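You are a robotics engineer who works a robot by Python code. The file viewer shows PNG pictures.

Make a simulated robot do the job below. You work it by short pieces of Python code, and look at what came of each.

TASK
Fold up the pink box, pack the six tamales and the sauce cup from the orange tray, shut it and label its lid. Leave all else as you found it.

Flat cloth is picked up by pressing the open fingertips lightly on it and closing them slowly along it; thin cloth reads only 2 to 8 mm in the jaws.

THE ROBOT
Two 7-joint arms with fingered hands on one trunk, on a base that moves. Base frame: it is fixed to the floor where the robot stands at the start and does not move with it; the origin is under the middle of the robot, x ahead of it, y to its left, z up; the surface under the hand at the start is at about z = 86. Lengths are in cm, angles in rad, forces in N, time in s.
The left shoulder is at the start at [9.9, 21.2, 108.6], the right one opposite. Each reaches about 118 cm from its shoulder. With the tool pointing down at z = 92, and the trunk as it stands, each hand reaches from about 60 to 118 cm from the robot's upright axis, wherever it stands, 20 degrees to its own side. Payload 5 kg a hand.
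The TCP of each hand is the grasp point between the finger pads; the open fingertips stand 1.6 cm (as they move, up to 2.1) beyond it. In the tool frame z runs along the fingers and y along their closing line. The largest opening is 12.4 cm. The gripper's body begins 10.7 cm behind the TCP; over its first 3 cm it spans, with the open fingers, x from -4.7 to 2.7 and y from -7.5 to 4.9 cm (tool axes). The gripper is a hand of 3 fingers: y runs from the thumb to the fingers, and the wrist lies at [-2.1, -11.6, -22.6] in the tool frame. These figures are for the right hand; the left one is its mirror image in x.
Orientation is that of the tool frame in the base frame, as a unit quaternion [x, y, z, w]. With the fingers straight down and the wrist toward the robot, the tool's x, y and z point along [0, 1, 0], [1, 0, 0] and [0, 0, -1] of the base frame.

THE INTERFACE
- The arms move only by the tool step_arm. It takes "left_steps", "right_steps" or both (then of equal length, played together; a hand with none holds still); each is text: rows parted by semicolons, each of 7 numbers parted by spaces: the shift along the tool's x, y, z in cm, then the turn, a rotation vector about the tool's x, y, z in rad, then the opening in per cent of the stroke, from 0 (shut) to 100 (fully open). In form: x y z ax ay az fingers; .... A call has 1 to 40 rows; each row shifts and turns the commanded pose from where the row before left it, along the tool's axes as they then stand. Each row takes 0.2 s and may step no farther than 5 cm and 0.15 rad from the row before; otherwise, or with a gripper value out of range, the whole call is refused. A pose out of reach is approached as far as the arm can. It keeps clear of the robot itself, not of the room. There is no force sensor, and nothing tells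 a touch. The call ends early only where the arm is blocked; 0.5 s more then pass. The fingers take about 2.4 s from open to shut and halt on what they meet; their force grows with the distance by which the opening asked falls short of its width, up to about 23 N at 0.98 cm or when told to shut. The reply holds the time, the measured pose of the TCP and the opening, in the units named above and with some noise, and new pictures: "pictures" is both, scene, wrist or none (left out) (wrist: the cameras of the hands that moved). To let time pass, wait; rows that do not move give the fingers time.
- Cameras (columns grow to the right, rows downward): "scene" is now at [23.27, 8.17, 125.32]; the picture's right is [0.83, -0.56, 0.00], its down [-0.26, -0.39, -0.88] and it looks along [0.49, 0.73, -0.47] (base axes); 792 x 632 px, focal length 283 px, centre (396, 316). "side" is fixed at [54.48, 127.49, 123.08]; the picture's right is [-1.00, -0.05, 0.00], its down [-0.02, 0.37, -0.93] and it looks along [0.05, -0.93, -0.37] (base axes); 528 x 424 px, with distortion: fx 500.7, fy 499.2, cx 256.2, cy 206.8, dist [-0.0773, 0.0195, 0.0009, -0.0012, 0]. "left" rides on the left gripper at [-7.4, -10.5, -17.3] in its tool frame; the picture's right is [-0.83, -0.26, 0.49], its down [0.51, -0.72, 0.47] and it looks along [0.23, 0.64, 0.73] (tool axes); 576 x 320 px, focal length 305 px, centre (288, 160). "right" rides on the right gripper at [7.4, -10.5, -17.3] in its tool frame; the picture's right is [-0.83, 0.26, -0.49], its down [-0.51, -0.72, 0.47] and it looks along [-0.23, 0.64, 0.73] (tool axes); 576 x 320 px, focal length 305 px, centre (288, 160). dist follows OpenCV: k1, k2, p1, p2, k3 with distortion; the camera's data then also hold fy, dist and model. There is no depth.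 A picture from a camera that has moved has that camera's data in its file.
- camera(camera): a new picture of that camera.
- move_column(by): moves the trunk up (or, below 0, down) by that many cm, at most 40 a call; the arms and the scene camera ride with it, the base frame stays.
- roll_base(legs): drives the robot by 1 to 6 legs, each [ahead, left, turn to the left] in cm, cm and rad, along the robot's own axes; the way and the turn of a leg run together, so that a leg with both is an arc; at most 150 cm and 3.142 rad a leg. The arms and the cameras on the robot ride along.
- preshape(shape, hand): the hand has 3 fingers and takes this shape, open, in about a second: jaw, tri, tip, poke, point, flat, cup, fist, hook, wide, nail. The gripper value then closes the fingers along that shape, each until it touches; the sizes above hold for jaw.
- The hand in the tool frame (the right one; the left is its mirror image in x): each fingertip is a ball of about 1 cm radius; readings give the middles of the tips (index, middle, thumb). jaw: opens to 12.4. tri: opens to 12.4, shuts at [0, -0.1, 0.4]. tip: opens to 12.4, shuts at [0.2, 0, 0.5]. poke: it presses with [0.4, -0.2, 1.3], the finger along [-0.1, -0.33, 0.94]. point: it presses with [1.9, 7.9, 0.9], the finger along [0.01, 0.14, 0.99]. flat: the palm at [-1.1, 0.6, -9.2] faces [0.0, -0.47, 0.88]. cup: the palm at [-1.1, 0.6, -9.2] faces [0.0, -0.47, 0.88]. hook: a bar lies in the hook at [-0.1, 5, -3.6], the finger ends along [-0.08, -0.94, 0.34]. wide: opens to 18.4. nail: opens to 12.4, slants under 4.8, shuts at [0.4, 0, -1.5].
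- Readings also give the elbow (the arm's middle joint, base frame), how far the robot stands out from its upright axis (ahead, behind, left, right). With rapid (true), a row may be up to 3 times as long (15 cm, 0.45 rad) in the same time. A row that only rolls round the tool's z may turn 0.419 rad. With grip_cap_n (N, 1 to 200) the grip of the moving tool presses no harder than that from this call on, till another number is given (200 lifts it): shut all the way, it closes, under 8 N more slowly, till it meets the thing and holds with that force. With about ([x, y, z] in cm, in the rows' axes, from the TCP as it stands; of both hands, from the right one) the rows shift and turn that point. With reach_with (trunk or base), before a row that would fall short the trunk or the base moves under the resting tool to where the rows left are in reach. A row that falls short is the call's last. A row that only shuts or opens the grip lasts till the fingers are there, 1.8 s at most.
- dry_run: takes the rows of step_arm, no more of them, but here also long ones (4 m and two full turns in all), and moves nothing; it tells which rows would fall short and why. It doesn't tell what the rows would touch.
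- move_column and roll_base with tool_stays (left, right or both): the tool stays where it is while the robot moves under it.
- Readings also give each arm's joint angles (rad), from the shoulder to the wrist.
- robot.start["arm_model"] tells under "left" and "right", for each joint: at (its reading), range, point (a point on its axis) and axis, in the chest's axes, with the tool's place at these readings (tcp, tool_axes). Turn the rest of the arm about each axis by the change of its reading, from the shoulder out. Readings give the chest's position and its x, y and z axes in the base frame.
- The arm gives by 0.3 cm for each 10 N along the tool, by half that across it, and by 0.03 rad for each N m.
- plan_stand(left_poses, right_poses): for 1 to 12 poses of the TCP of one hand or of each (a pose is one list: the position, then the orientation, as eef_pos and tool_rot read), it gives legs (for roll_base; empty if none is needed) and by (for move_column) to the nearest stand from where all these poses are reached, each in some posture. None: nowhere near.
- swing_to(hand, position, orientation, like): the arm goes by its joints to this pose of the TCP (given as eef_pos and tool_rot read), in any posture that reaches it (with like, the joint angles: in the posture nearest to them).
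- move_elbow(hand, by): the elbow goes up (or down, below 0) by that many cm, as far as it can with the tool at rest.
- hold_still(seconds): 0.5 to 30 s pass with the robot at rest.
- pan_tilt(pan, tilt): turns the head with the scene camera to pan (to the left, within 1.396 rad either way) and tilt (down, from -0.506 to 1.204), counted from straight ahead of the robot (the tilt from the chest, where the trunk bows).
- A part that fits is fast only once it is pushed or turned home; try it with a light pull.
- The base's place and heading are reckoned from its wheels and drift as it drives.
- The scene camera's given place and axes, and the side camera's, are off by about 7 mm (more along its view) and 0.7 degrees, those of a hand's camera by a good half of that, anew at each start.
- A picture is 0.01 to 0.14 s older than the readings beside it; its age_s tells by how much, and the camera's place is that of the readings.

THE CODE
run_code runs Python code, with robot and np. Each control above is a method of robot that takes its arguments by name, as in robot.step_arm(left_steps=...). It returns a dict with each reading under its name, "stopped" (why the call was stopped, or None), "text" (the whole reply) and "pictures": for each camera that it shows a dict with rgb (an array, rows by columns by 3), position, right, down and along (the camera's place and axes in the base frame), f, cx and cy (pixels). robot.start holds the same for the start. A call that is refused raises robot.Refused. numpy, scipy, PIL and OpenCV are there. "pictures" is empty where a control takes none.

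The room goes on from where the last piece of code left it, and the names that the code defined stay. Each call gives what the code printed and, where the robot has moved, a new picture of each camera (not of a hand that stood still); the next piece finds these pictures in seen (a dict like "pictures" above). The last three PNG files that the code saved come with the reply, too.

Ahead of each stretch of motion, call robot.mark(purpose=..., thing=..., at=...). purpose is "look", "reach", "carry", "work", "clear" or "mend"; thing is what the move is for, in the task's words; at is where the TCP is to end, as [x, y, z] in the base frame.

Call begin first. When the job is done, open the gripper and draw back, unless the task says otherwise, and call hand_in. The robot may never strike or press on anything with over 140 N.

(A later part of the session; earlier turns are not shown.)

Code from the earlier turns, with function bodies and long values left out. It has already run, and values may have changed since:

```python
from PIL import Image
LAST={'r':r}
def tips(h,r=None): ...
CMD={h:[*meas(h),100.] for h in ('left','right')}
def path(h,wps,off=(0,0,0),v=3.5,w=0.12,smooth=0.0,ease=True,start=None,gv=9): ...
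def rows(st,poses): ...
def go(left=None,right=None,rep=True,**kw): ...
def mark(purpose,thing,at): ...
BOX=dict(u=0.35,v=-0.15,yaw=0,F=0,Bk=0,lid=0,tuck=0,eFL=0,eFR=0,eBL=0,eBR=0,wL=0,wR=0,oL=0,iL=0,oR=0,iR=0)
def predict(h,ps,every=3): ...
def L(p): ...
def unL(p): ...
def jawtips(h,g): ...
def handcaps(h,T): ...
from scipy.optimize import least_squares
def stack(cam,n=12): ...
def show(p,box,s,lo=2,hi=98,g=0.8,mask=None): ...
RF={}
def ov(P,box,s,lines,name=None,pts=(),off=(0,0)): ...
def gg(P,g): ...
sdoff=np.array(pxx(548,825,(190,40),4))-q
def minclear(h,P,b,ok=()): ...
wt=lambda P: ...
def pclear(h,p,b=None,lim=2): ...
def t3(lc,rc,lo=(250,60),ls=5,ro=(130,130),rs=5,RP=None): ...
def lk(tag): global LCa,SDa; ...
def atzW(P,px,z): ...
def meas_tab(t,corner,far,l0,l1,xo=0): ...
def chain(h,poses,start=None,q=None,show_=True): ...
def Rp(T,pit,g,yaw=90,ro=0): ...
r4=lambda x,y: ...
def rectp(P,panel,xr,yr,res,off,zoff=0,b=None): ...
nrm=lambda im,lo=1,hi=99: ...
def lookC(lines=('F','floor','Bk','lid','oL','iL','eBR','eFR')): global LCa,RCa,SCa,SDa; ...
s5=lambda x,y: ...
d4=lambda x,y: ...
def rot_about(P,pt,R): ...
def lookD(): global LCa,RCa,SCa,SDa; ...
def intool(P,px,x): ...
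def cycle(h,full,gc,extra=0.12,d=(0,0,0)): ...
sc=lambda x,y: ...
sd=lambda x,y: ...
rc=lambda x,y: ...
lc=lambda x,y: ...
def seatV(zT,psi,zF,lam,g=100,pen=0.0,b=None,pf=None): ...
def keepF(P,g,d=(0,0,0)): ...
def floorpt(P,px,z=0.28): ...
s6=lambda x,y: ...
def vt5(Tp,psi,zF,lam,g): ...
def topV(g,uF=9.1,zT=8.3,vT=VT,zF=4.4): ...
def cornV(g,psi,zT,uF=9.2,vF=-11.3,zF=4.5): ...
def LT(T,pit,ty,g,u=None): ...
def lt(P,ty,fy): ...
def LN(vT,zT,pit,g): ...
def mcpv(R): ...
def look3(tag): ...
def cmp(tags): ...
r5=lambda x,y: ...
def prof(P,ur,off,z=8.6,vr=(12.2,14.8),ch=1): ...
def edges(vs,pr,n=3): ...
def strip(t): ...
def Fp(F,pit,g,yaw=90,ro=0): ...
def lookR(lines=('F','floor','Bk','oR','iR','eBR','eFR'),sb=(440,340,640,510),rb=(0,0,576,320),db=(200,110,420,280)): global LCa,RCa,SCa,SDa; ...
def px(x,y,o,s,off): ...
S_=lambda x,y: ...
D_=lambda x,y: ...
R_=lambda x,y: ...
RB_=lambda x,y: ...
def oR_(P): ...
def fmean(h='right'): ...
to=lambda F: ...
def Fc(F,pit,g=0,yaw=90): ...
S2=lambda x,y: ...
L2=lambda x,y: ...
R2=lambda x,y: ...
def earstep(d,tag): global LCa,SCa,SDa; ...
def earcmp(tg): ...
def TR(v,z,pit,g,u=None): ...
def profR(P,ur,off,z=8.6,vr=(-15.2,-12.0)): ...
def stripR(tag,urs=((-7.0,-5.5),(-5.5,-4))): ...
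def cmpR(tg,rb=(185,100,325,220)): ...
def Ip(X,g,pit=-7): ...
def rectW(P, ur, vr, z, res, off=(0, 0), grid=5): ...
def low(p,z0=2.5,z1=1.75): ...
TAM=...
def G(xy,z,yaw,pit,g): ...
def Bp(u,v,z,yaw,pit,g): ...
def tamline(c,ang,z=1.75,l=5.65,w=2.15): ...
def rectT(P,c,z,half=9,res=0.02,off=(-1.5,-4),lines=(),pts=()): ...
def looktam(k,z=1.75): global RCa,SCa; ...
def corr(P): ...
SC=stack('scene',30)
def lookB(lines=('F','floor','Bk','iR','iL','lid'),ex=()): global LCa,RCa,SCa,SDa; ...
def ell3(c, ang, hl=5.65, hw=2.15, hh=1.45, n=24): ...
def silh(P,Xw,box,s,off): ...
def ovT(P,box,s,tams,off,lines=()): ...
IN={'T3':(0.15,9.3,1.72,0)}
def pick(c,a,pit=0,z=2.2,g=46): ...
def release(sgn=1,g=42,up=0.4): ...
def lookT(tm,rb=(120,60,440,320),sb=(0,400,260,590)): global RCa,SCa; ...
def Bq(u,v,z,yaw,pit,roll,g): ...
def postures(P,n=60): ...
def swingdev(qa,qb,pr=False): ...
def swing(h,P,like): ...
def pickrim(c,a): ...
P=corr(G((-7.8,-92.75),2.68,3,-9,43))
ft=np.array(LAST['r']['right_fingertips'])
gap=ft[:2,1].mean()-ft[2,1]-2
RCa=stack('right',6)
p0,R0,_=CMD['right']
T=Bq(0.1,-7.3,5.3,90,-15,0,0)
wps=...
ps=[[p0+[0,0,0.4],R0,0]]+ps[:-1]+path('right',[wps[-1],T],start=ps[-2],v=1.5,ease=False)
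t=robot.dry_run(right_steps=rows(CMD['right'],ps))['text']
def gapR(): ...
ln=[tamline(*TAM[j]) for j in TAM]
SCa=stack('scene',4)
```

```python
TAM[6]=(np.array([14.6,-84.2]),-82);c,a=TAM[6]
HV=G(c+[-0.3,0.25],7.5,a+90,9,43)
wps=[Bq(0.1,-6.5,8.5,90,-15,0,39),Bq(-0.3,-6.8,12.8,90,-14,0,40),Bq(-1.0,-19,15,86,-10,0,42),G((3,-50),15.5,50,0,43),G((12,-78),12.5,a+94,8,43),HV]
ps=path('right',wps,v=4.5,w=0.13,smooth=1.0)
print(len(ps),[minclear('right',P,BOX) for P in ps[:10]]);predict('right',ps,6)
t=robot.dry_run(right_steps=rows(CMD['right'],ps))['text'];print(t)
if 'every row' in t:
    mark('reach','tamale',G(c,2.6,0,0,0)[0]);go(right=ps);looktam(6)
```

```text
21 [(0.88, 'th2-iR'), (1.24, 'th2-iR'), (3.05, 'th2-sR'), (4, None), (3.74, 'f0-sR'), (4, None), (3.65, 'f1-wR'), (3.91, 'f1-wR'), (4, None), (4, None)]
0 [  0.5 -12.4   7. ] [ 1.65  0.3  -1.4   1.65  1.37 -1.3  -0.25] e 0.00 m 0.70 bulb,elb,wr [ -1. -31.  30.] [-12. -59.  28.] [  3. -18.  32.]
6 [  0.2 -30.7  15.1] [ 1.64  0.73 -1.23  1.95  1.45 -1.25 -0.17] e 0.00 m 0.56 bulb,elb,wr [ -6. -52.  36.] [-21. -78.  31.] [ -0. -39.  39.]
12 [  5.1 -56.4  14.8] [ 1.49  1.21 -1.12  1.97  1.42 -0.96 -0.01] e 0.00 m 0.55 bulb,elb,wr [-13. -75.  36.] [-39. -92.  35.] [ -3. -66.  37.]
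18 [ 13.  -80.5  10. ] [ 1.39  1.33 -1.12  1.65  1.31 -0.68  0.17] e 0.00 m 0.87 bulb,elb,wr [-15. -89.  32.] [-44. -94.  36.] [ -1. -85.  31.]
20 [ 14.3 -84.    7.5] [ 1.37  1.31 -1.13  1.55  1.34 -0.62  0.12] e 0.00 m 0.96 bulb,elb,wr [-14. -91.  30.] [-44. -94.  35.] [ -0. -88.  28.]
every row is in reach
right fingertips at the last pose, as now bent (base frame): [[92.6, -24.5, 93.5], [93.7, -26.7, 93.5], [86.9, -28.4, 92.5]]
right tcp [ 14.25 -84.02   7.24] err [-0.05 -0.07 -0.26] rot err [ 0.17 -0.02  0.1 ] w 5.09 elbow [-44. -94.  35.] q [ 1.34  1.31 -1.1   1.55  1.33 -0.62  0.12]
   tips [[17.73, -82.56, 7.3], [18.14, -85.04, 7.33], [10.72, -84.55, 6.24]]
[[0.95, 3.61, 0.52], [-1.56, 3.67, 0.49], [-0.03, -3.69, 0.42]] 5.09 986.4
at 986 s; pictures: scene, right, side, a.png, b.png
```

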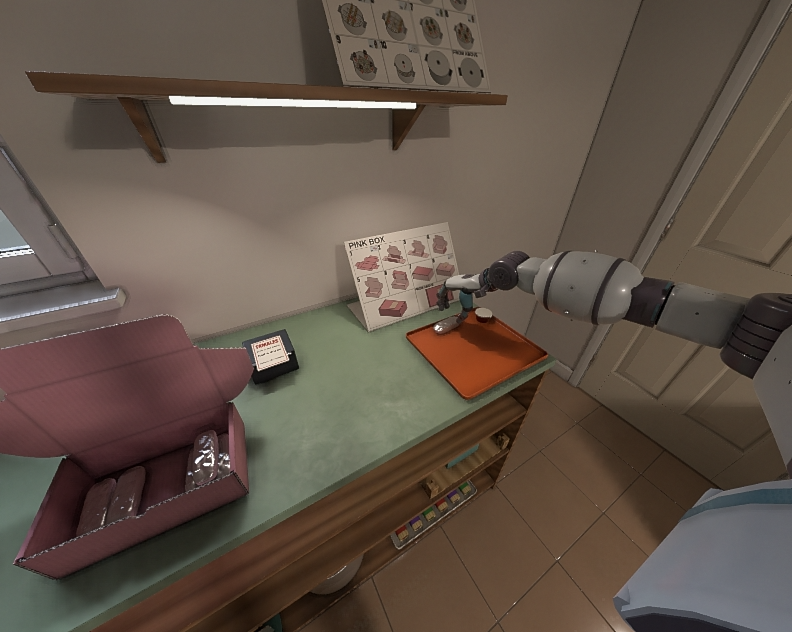

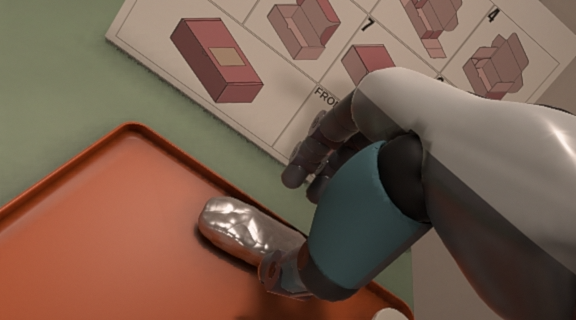

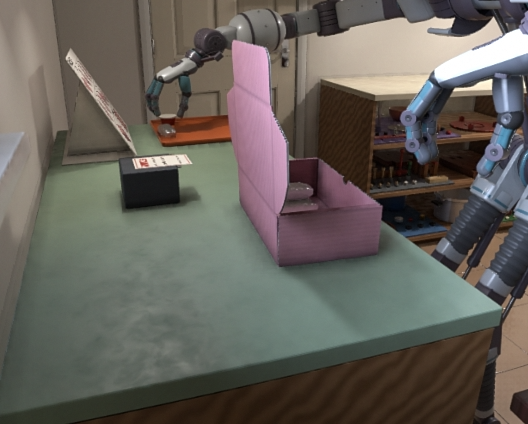

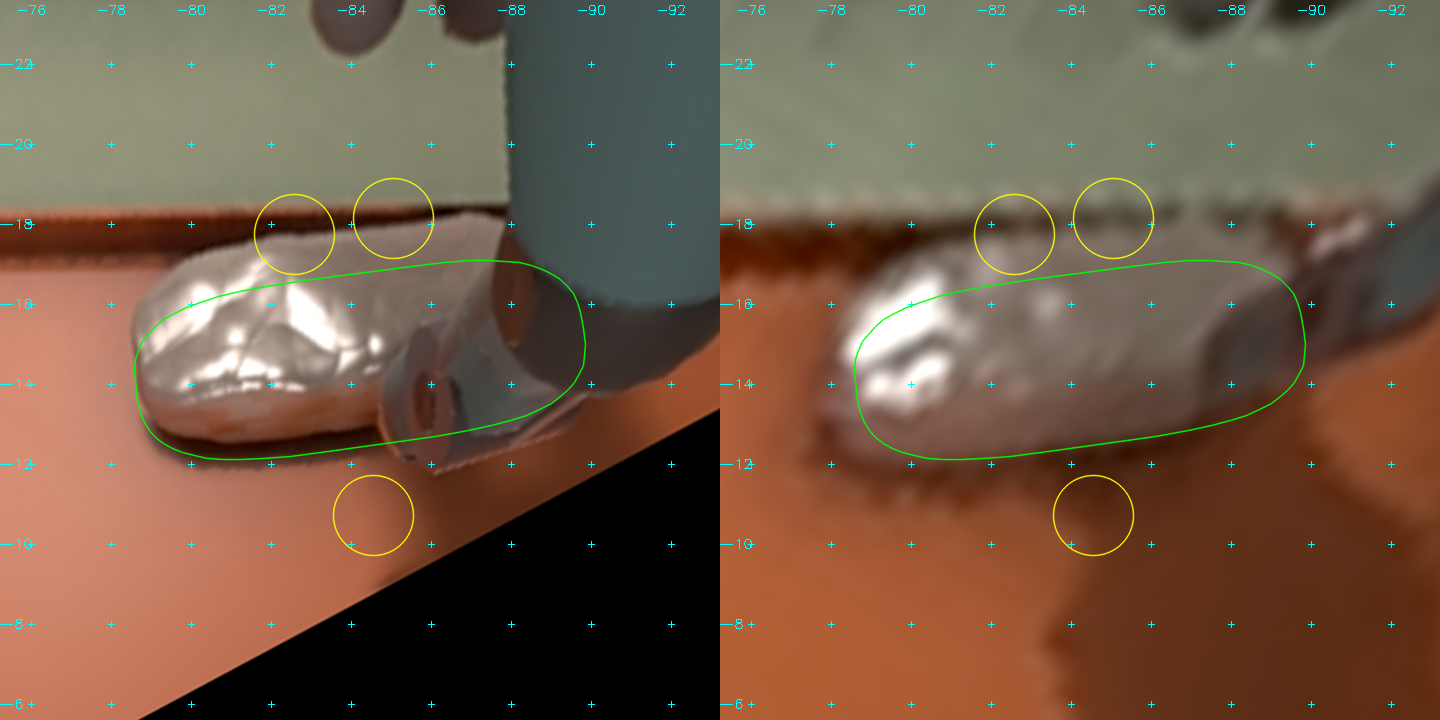

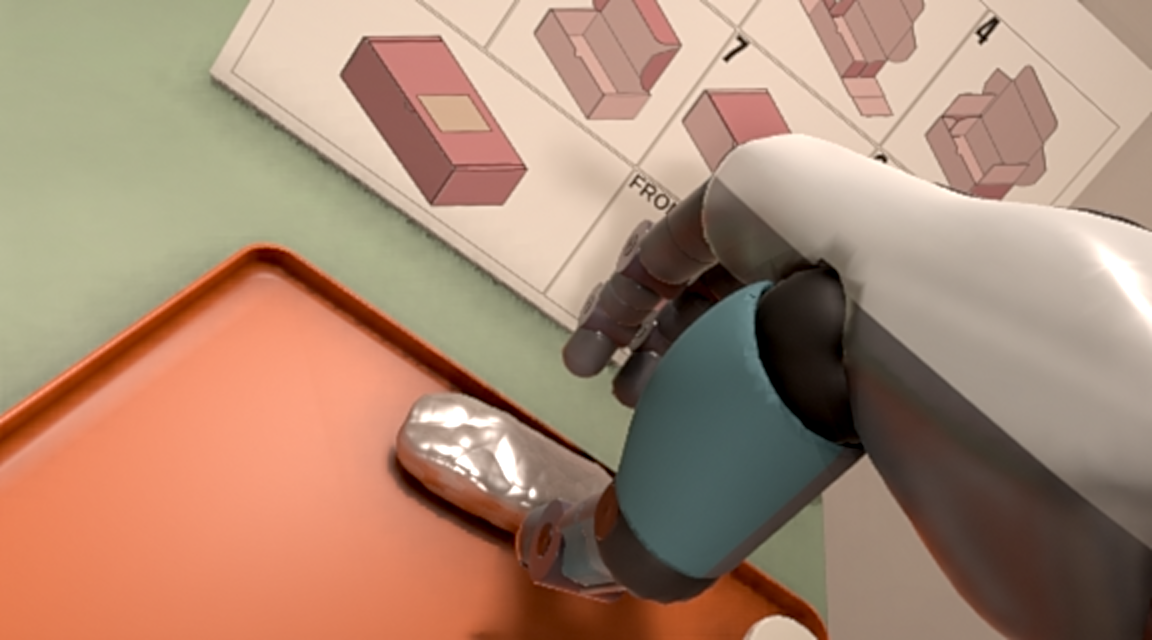

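```python
RF['hT6']=RCa
P=G((15.05,-83.9),2.85,8,10,44)
go(right=path('right',[[P[0]+[0,0,2.3],P[1],44],P],v=2.0))
go(right=[gg(P,0)]);print(LAST['r']['right_fingertips'],gapR())
RCa=stack('right',6);SCa=stack('scene',8);Image.fromarray(np.hstack([show(RCa,(140,130,380,320),4,hi=99.5),show(SCa,(410,265,510,360),8,hi=99.5)])).save('b.png')
```

```text
right tcp [ 14.99 -83.86   2.76] err [-0.06  0.04 -0.09] rot err [-0.06 -0.01  0.02] w 5.23 elbow [-42. -93.  33.] q [ 1.32  1.27 -1.15  1.5   1.31 -0.53  0.12]
   tips [[18.46, -82.41, 2.87], [19.0, -84.93, 2.9], [11.46, -84.38, 1.71]]
right tcp [ 15.06 -83.87   2.61] err [ 0.01  0.03 -0.24] rot err [-0.13  0.08  0.02] w 3.23 elbow [-42. -93.  33.] q [ 1.32  1.27 -1.15  1.5   1.31 -0.53  0.12]
   tips [[17.48, -82.7, 2.52], [18.0, -85.05, 2.6], [12.25, -84.26, 1.85]]
[[0.82, 2.5, 0.53], [-1.58, 2.7, 0.48], [0.01, -2.93, 0.26]] 3.5300000000000002
at 989 s; pictures: scene, right, side, b.png
```

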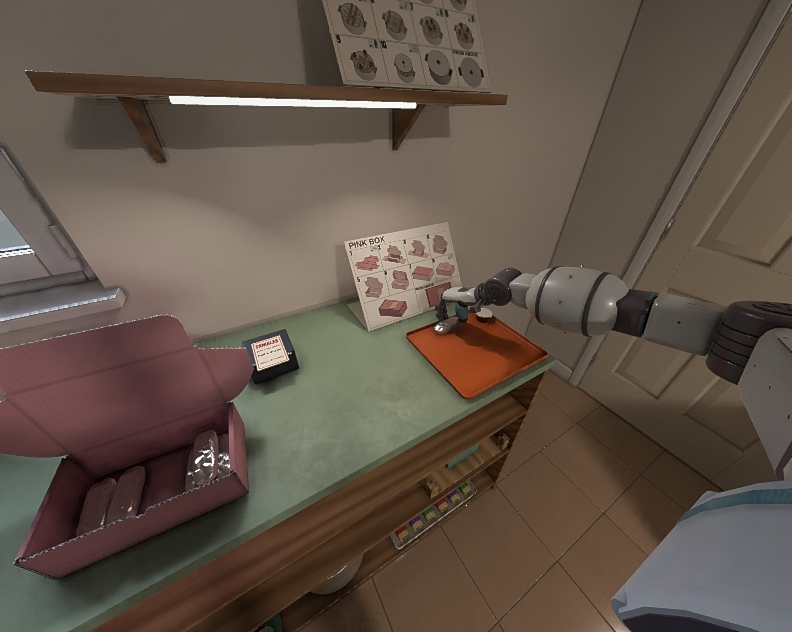

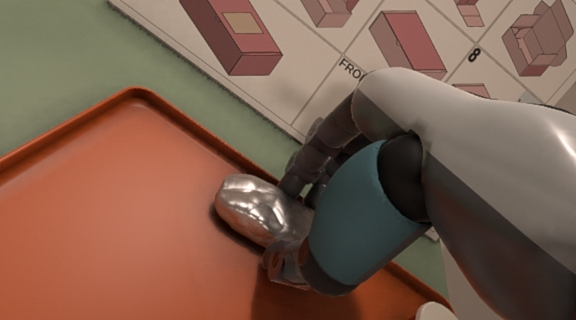

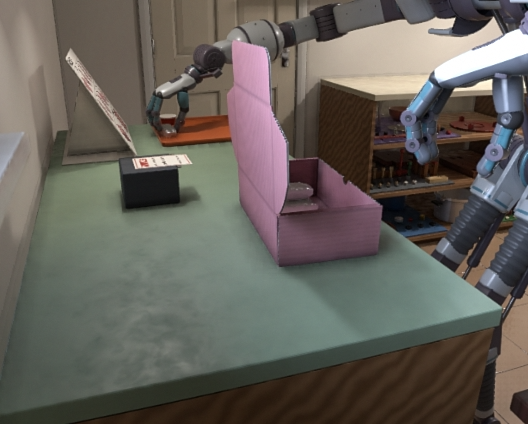

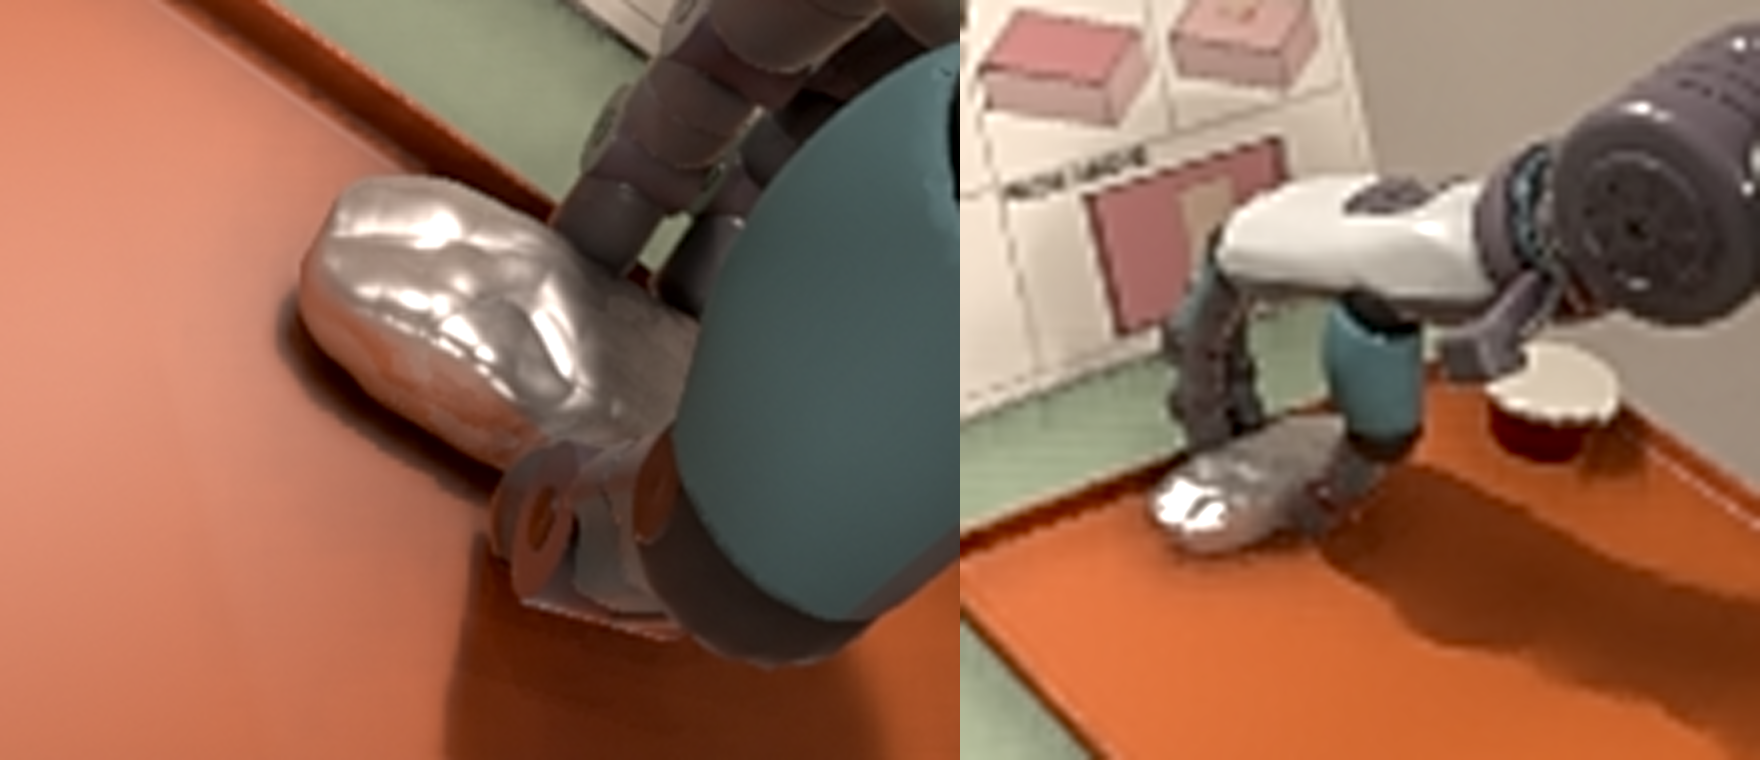

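```python
del TAM[6]
p0,R0,_=CMD['right']
T=Bq(0.0,7.05,5.35,90,20,0,0)
wps=[[p0+[-0.4,0.2,4],R0,0],G((10,-76),12,16,10,0),G((1,-48),15,60,13,0),Bq(-0.6,-14,15,88,17,0,0),Bq(-0.1,3.5,13,90,20,0,0),Bq(0.0,5.8,9,90,20,0,0)]
ps=path('right',wps,v=4.1,w=0.115,smooth=1.0,ease=True)
ps=[[p0+[0,0,0.4],R0,0]]+ps[:-1]+path('right',[wps[-1],T],start=ps[-2],v=1.5,ease=False)
print(len(ps),[minclear('right',[P[0],P[1],30],BOX) for P in ps[-14:]]);predict('right',ps,6)
t=robot.dry_run(right_steps=rows(CMD['right'],ps))['text'];print(t)
if 'every row' in t:
    mark('carry','tamale',T[0]);go(right=ps)
    print([unL(t).round(2) for t in tips('right')],gapR())
    if gapR()>2.8: release(g=39,up=0.3)
    IN['T6']=(0.3,7.4,4.25,0);lookT(IN.values(),rb=(60,0,440,320))
```

```text
30 [(4, None), (4, None), (4, None), (4, None), (3.85, 'th2-sR'), (4, None), (3.79, 'wrist-tuck'), (3.23, 'wrist-tuck'), (2.76, 'wrist-tuck'), (2.51, 'wrist-tuck'), (2.39, 'wrist-tuck'), (2.36, 'wrist-tuck'), (1.65, 'f0-iL'), (0.77, 'f0-iL')]
0 [ 15.  -83.9   3.2] [ 1.32  1.28 -1.15  1.5   1.32 -0.54  0.12] e 0.00 m 1.01 bulb,elb,wr [-13. -91.  26.] [-43. -93.  33.] [  0. -88.  23.]
6 [  8.3 -70.7  12.5] [ 1.38  1.38 -1.11  1.85  1.41 -0.65  0.04] e 0.00 m 0.66 bulb,elb,wr [-17. -85.  34.] [-46. -95.  37.] [ -5. -79.  33.]
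12 [  1.5 -48.2  14.8] [ 1.42  1.2  -1.1   2.03  1.66 -0.78 -0.38] e 0.00 m 0.48 bulb,elb,wr [-15. -73.  34.] [-39. -92.  33.] [ -5. -63.  34.]
18 [ -0.  -24.7  15. ] [ 1.5   0.77 -1.18  1.95  1.63 -0.87 -0.43] e 0.00 m 0.56 bulb,elb,wr [ -7. -54.  31.] [-24. -79.  27.] [ -0. -42.  33.]
24 [ 0.7 -2.  11.5] [ 1.51  0.33 -1.28  1.68  1.51 -0.8  -0.43] e 0.00 m 0.73 bulb,elb,wr [ -2. -34.  26.] [-15. -61.  23.] [  2. -21.  29.]
29 [0.9 2.  5.3] [ 1.46  0.25 -1.32  1.57  1.48 -0.74 -0.49] e 0.00 m 0.65 bulb,elb,wr [ -2. -30.  21.] [-15. -57.  20.] [  3. -17.  23.]
every row is in reach
right fingertips at the last pose, as now bent (base frame): [[48.0, 52.3, 91.8], [50.2, 53.1, 91.8], [50.3, 47.6, 90.1]]
right tcp [0.98 2.07 5.44] err [0.11 0.1  0.09] rot err [0.08 0.16 0.14] w 3.25 elbow [-15. -57.  20.] q [ 1.46  0.25 -1.32  1.56  1.48 -0.74 -0.49]
   tips [[0.17, 4.49, 5.86], [2.68, 4.55, 5.81], [0.91, -0.59, 4.19]]
[array([-0.76,  9.55,  5.86]), array([1.75, 9.67, 5.81]), array([0.1 , 4.49, 4.19])] 3.375
right tcp [1.02 2.02 5.87] err [0.15 0.05 0.22] rot err [ 0.15 -0.08  0.1 ] w 4.73 elbow [-15. -57.  20.] q [ 1.46  0.25 -1.32  1.57  1.48 -0.74 -0.48]
   tips [[0.15, 5.26, 6.52], [2.7, 5.36, 6.61], [0.94, -1.15, 4.37]]
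at 997 s; pictures: scene, right, side, a.png, b.png
```

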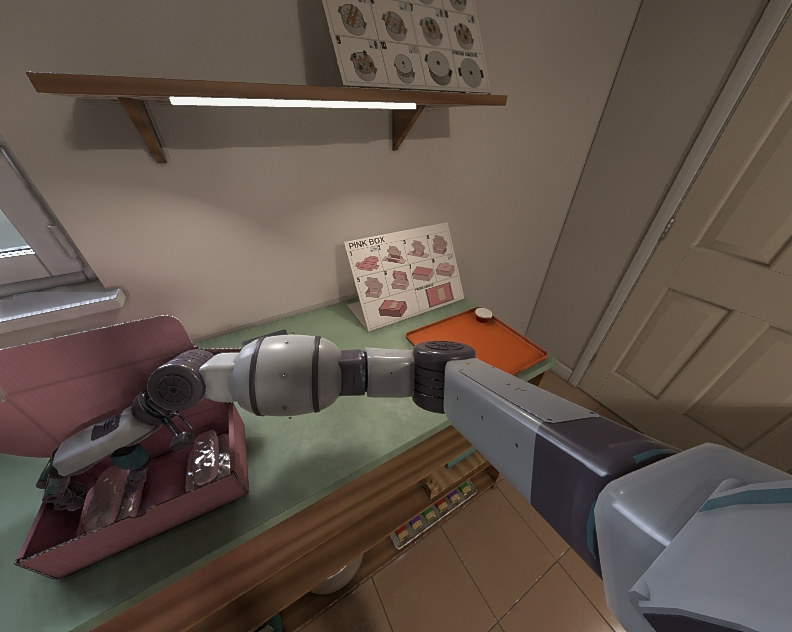

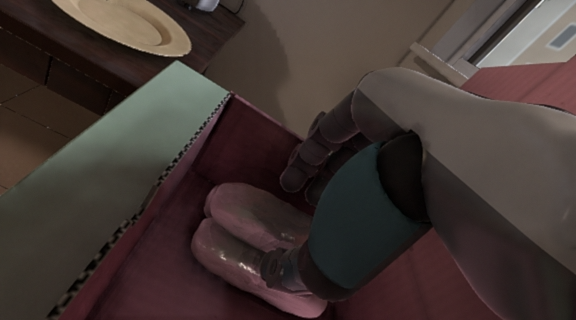

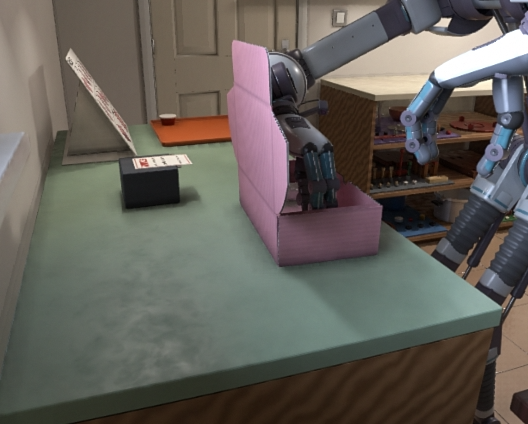

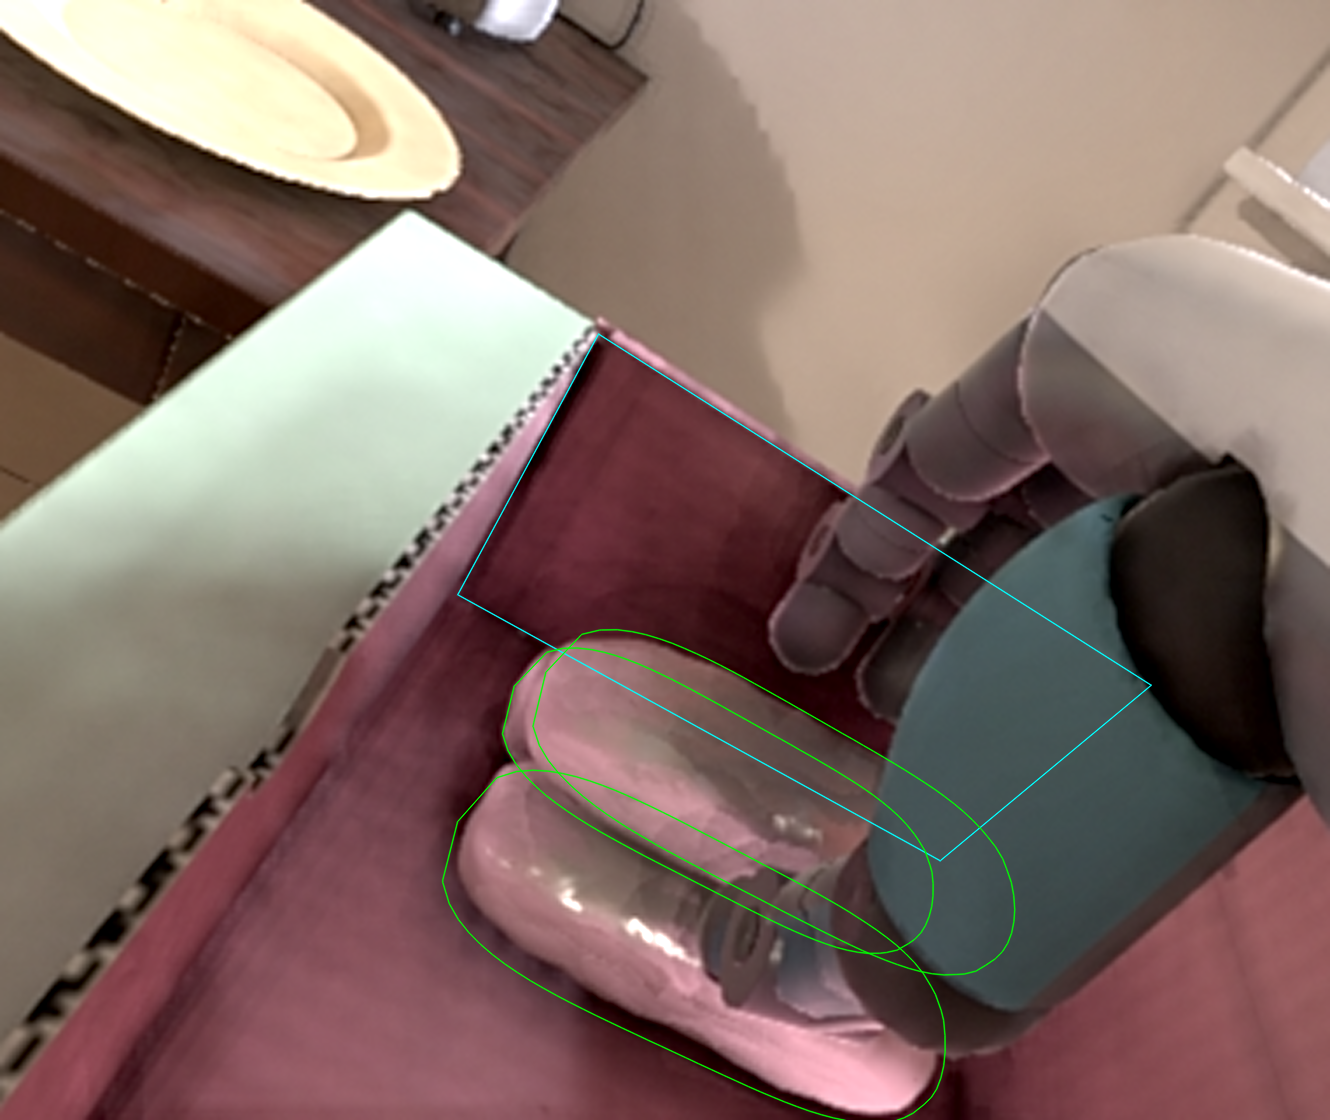

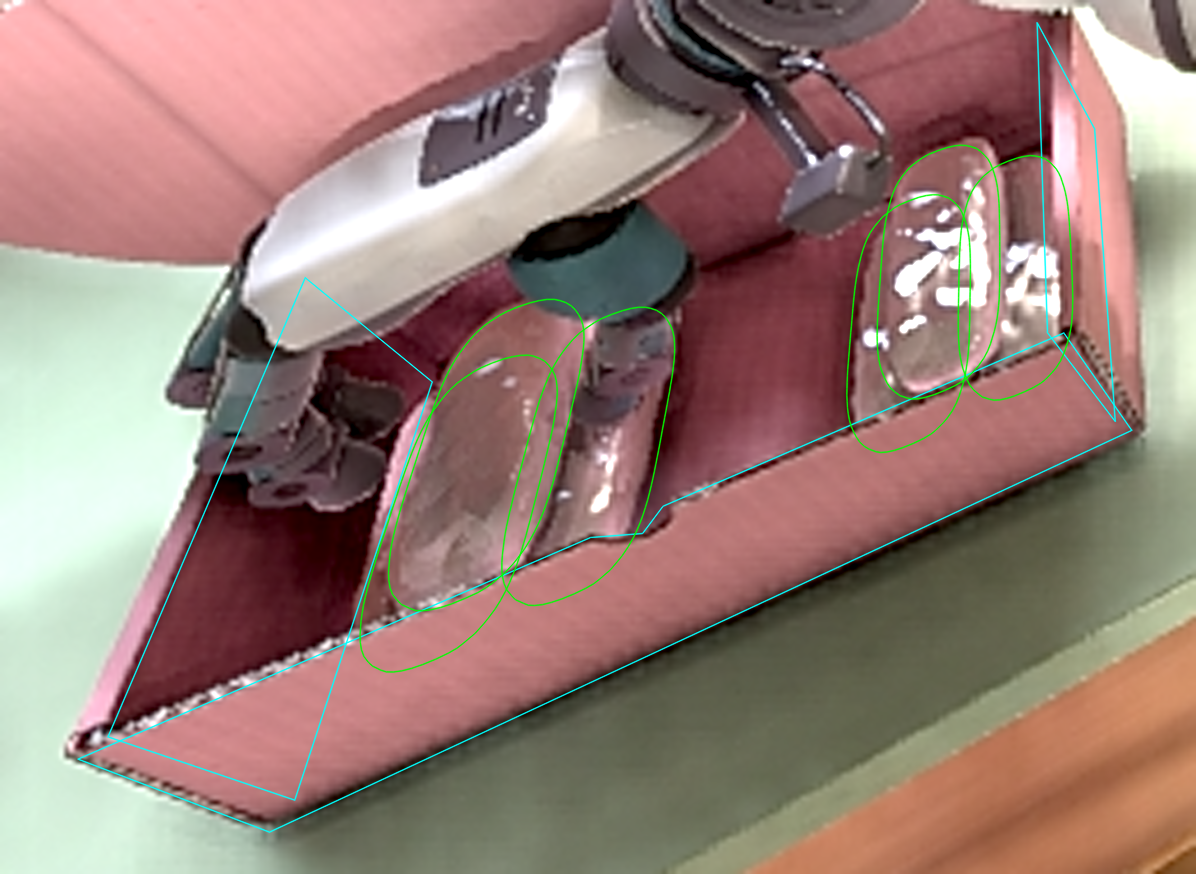

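```python
SDa=stack('side',10)
def cupl(u,v,zt,r=3.03,rb=2.25,zb=0.3):
    t=np.linspace(0,2*np.pi,50);return [np.c_[u+r*np.cos(t),v+r*np.sin(t),zt+0*t],np.c_[u+rb*np.cos(t),v+rb*np.sin(t),zb+0*t]]
def ovW(P,box,s,lines,off,pts=()):
    return ov(P,box,s,[[unL(x) for x in l] for l in lines],off=off,pts=[unL(x) for x in pts])
def cupviews(ln):
    a=ovW(SCa,(464,298,504,333),15,ln,(0.3,-0.5));b=ovW(RF['hT5'],(325,250,425,320),7.5,ln,(-1.5,-4));c=ovW(SDa,(148,102,188,137),15,ln,sdoff);d=ovW(RF['hT6'],(345,250,445,320),7.5,ln,(-1.5,-4))
    Image.fromarray(np.vstack([np.hstack([a,b]),np.hstack([c,d])])).save('a.png')
cupviews(cupl(12.4,-97.4,3.6))
```

```text
at 997 s; pictures: a.png
```

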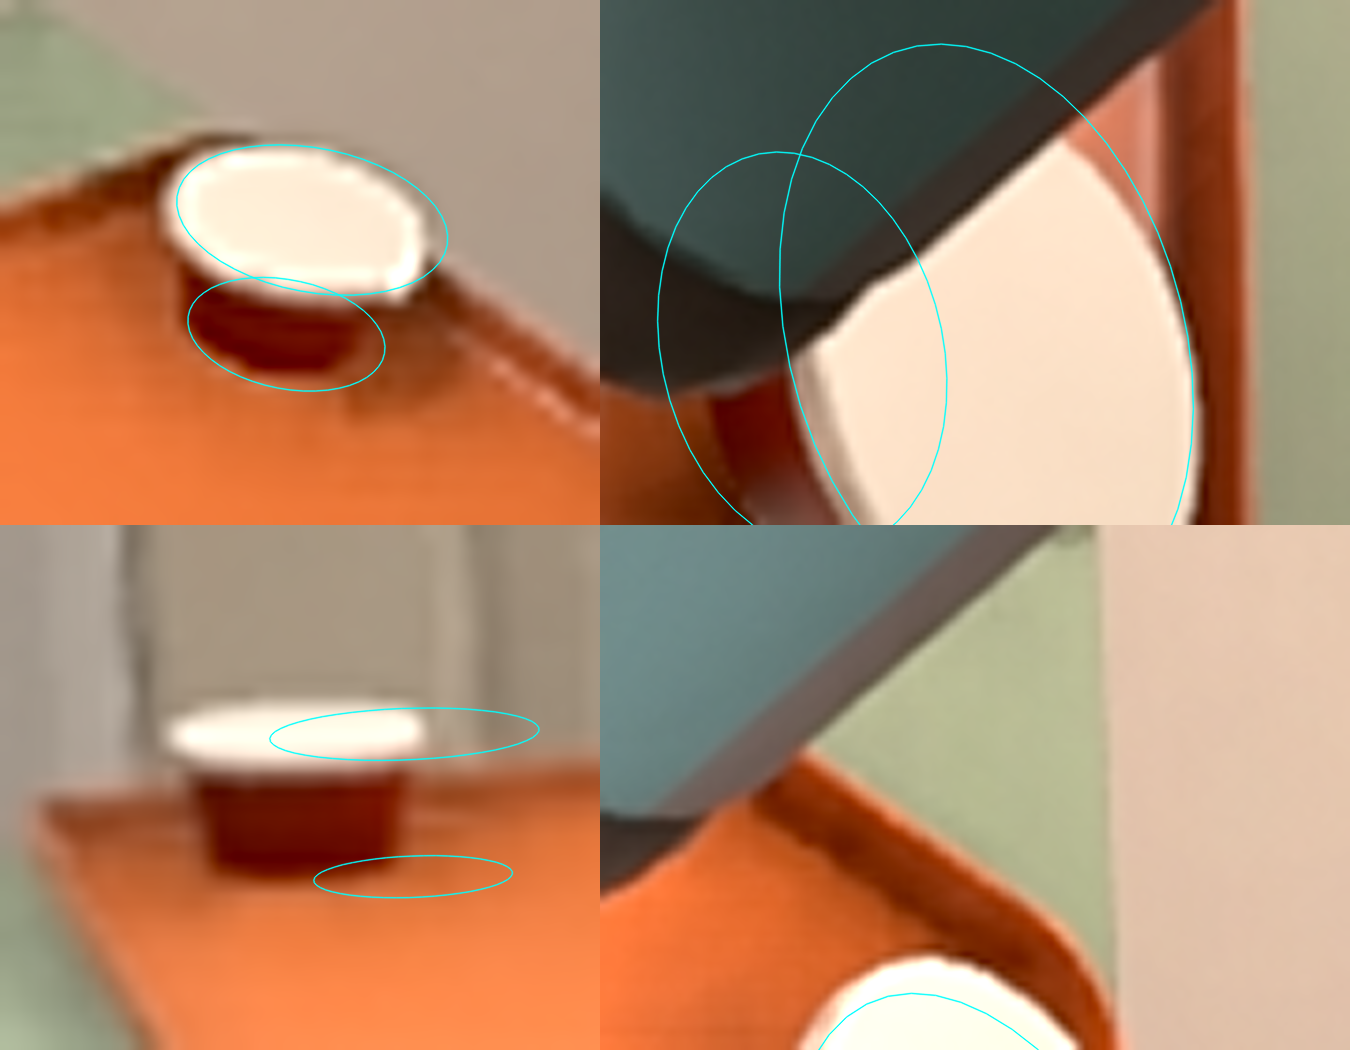

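```python
o5=[px(x-600,y,(325,250),7.5,(-1.5,-4)) for x,y in [(1062,138),(1130,207),(1180,310),(1200,420),(1197,500),(822,360),(850,460),(880,520)]]
o6=[px(x-600,y-525,(345,250),7.5,(-1.5,-4)) for x,y in [(812,1045),(845,998),(885,965),(925,956),(980,970),(1040,1010),(1075,1045)]]
def rs(x):
    out=[]
    for P,ob in ((RF['hT5'],o5),(RF['hT6'],o6)):
        for q in ob: X=atzW(P,q,x[2]);out.append(np.hypot(X[0]-x[0],X[1]-x[1])-x[3])
    return out
s=least_squares(rs,[12.4,-97.5,3.6,2.9]);print(s.x,np.round(s.fun,2))
cupviews(cupl(*s.x,rb=2.0))
```

```text
[ 13.24 -97.7    3.22   2.87] [ 0.04 -0.   -0.08 -0.15 -0.16  0.08 -0.03 -0.08  0.02 -0.05  0.    0.05  0.09  0.13  0.15]
at 997 s; pictures: a.png
```

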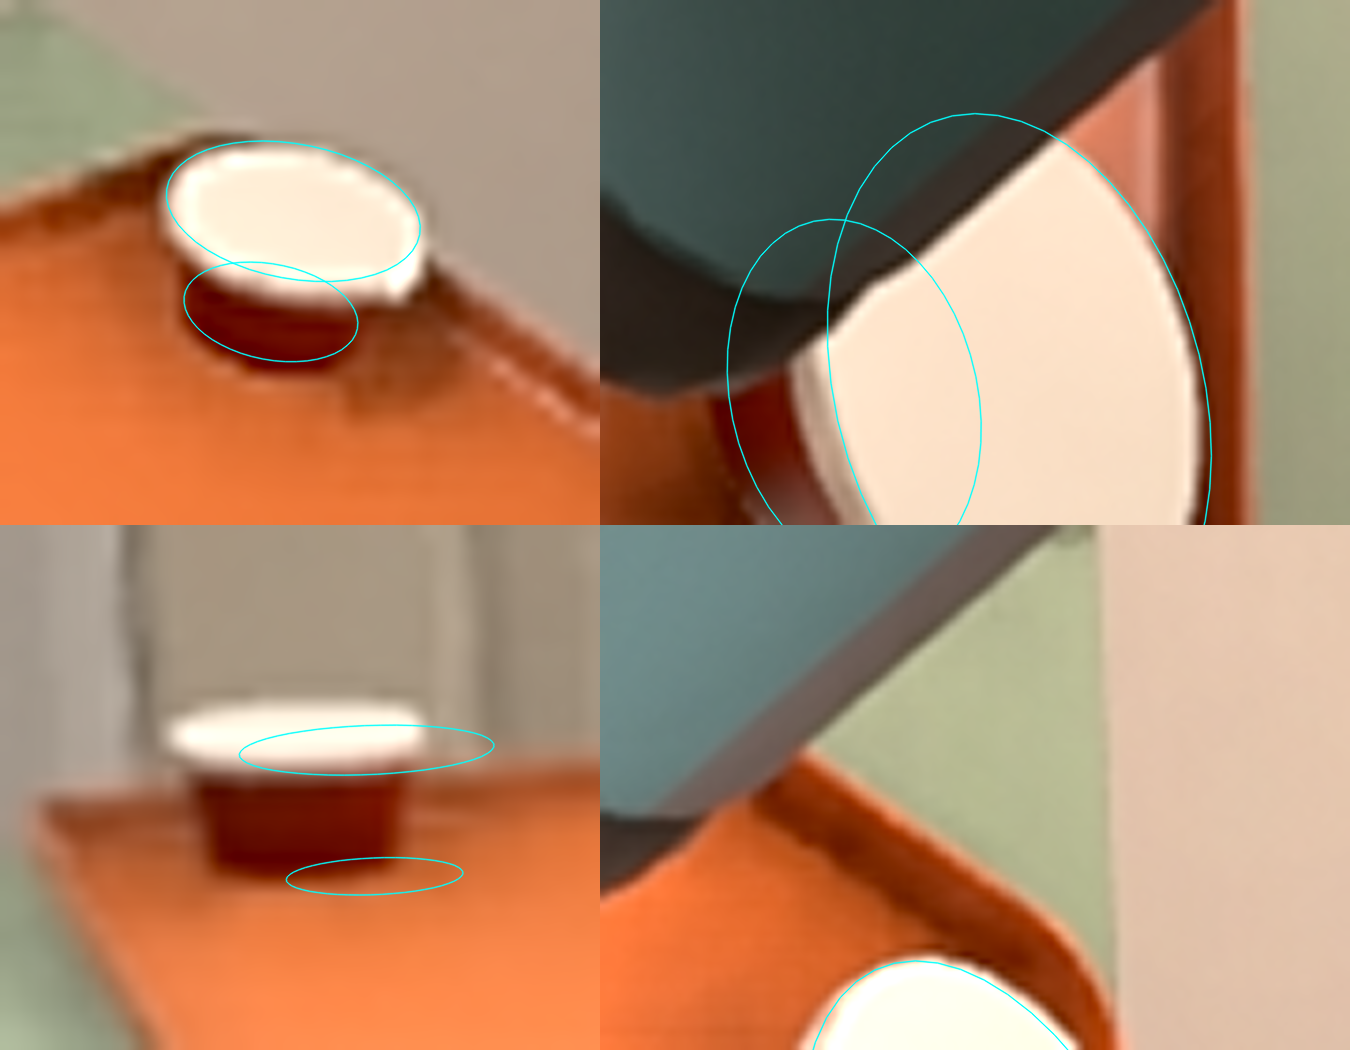

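```python
CUP=np.array([13.0,-97.6])
from scipy.spatial import cKDTree
TT=cKDTree(np.vstack([np.array([L(x) for x in ell3(t[:3],t[3],hw=2.05,n=40)]) for t in IN.values()]))
def tamclear(P):
    m=9
    for a,c,r,n in handcaps('right',jawtips('right',P[2])):
        X=P[0]+np.linspace(a,c,12)@P[1].T;m=min(m,TT.query(X)[0].min()-r)
    return round(m,2)
for g in (44,53):
  for yaw in (-15,0,15,25):
    for pit in (-5,0,5):
        best=max(((minclear('right',Bp(u,0.1,2.8,yaw,pit,g),BOX,ok=('th2-f','th2-t','f0-fl','f1-fl','f0-ta','f1-ta')),u) for u in np.arange(-1.5,2.1,0.25)),key=lambda x:x[0][0])
        print(g,yaw,pit,best,tamclear(Bp(best[1],0.1,2.8,yaw,pit,g)))
```

```text
44 -15 -5 ((0.73, 'th0-F'), np.float64(-1.0)) 0.31
44 -15 0 ((0.62, 'f0-Bk'), np.float64(-0.5)) 0.37
44 -15 5 ((0.63, 'th0-F'), np.float64(-0.25)) 0.46
44 0 -5 ((0.62, 'th0-F'), np.float64(-1.0)) 1.24
44 0 0 ((0.6, 'f0-Bk'), np.float64(-0.5)) 1.29
44 0 5 ((0.45, 'f0-Bk'), np.float64(0.0)) 1.4
44 15 -5 ((0.65, 'f1-Bk'), np.float64(-1.0)) 0.52
44 15 0 ((0.54, 'th0-F'), np.float64(-0.75)) 0.57
44 15 5 ((0.52, 'f1-Bk'), np.float64(-0.25)) 0.67
44 25 -5 ((0.82, 'f1-Bk'), np.float64(-1.0)) -0.07
44 25 0 ((0.84, 'f1-Bk'), np.float64(-0.75)) 0.01
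44 25 5 ((0.72, 'th0-F'), np.float64(-0.5)) 0.1
53 -15 -5 ((0.5, 'f0-Bk'), np.float64(-1.0)) 0.19
53 -15 0 ((0.3, 'th0-F'), np.float64(-0.75)) 0.24
53 -15 5 ((0.4, 'f0-Bk'), np.float64(-0.25)) 0.37
53 0 -5 ((0.41, 'th0-F'), np.float64(-1.0)) 1.26
53 0 0 ((0.27, 'f0-Bk'), np.float64(-0.5)) 1.34
53 0 5 ((0.2, 'th0-F'), np.float64(-0.25)) 1.44
53 15 -5 ((0.32, 'f1-Bk'), np.float64(-1.0)) 0.4
53 15 0 ((0.3, 'th0-F'), np.float64(-0.75)) 0.45
53 15 5 ((0.21, 'f1-Bk'), np.float64(-0.25)) 0.59
53 25 -5 ((0.55, 'th0-F'), np.float64(-1.25)) -0.28
53 25 0 ((0.53, 'f1-Bk'), np.float64(-0.75)) -0.19
53 25 5 ((0.5, 'th0-F'), np.float64(-0.5)) -0.06
at 997 s; pictures: none, as the robot has not moved
```

```python
HV=G(CUP+[0.1,0.25],8.2,8,-2,58)
wps=[Bq(0.0,5.8,9.5,90,20,0,39),Bq(-0.3,3.0,13.3,90,19,0,41),Bq(-1.0,-14,15.3,87,15,0,45),G((2,-52),15.5,52,6,54),G((11,-89),12.8,12,-1,58),HV]
ps=path('right',wps,v=4.6,w=0.13,smooth=1.0)
print(len(ps),[minclear('right',P,BOX) for P in ps[:12]]);predict('right',ps,6)
t=robot.dry_run(right_steps=rows(CMD['right'],ps))['text'];print(t)
def lookcup():
    global RCa,SCa
    RCa=stack('right',10);SCa=stack('scene',12);ln=cupl(*CUP,3.4,r=2.85)[:1];tp=tips('right')
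    Image.fromarray(np.hstack([rectT(RCa,CUP,3.4,half=7,res=0.02,lines=ln,pts=tp),rectT(SCa,CUP,3.4,half=7,res=0.02,off=(0.3,0),lines=ln,pts=tp)])).save('a.png')
    ovW(RCa,(140,100,400,320),4,cupl(*CUP,3.4,r=2.85,rb=2.1),(-1.5,-4)).shape;Image.fromarray(ovW(RCa,(140,100,400,320),4,cupl(*CUP,3.4,r=2.85,rb=2.1),(-1.5,-4))).save('b.png')
if 'every row' in t:
    mark('reach','sauce cup',G(CUP,3.0,0,0,0)[0]);go(right=ps);lookcup()
```

```text
26 [(1.78, 'f0-iL'), (2.61, 'wrist-tuck'), (3.04, 'wrist-tuck'), (3.71, 'wrist-tuck'), (4, None), (3.82, 'th2-sR'), (4, None), (4, None), (3.96, 'f1-wR'), (3.83, 'f1-wR'), (4, None), (4, None)]
0 [0.8 1.3 7. ] [ 1.47  0.27 -1.31  1.59  1.48 -0.75 -0.46] e 0.00 m 0.67 bulb,elb,wr [ -2. -30.  23.] [-15. -58.  21.] [  2. -17.  24.]
6 [ -0.4 -20.   15.1] [ 1.54  0.67 -1.21  1.92  1.6  -0.9  -0.41] e 0.00 m 0.60 bulb,elb,wr [ -5. -50.  31.] [-21. -76.  27.] [  0. -37.  34.]
12 [  1.6 -46.5  15.4] [ 1.51  1.14 -1.16  2.04  1.55 -0.88 -0.2 ] e 0.00 m 0.47 bulb,elb,wr [-13. -70.  35.] [-36. -91.  34.] [ -4. -60.  36.]
18 [  7.  -72.4  14. ] [ 1.48  1.36 -1.14  1.78  1.58 -0.87 -0.16] e 0.00 m 0.73 bulb,elb,wr [-15. -86.  36.] [-45. -95.  38.] [ -3. -81.  36.]
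24 [ 12.8 -96.    8.9] [ 1.48  1.27 -1.14  1.24  1.61 -0.89 -0.28] e 0.00 m 1.11 bulb,elb,wr [-12. -99.  33.] [-41. -93.  36.] [   2. -100.   32.]
25 [ 13.1 -97.4   8.2] [ 1.48  1.26 -1.14  1.19  1.62 -0.89 -0.31] e 0.00 m 1.11 bulb,elb,wr [ -11. -100.   32.] [-41. -93.  35.] [   3. -101.   31.]
every row is in reach
right fingertips at the last pose, as now bent (base frame): [[95.6, -37.6, 93.5], [96.8, -39.8, 93.5], [89.9, -41.5, 93.9]]
right tcp [ 13.03 -97.48   8.11] err [-0.07 -0.13 -0.09] rot err [0.39 0.04 0.01] w 7.03 elbow [-41. -93.  35.] q [ 1.48  1.26 -1.13  1.19  1.63 -0.9  -0.31]
   tips [[17.37, -95.96, 7.51], [17.62, -98.44, 7.47], [8.49, -98.12, 7.97]]
at 1003 s; pictures: scene, right, side, a.png, b.png
```

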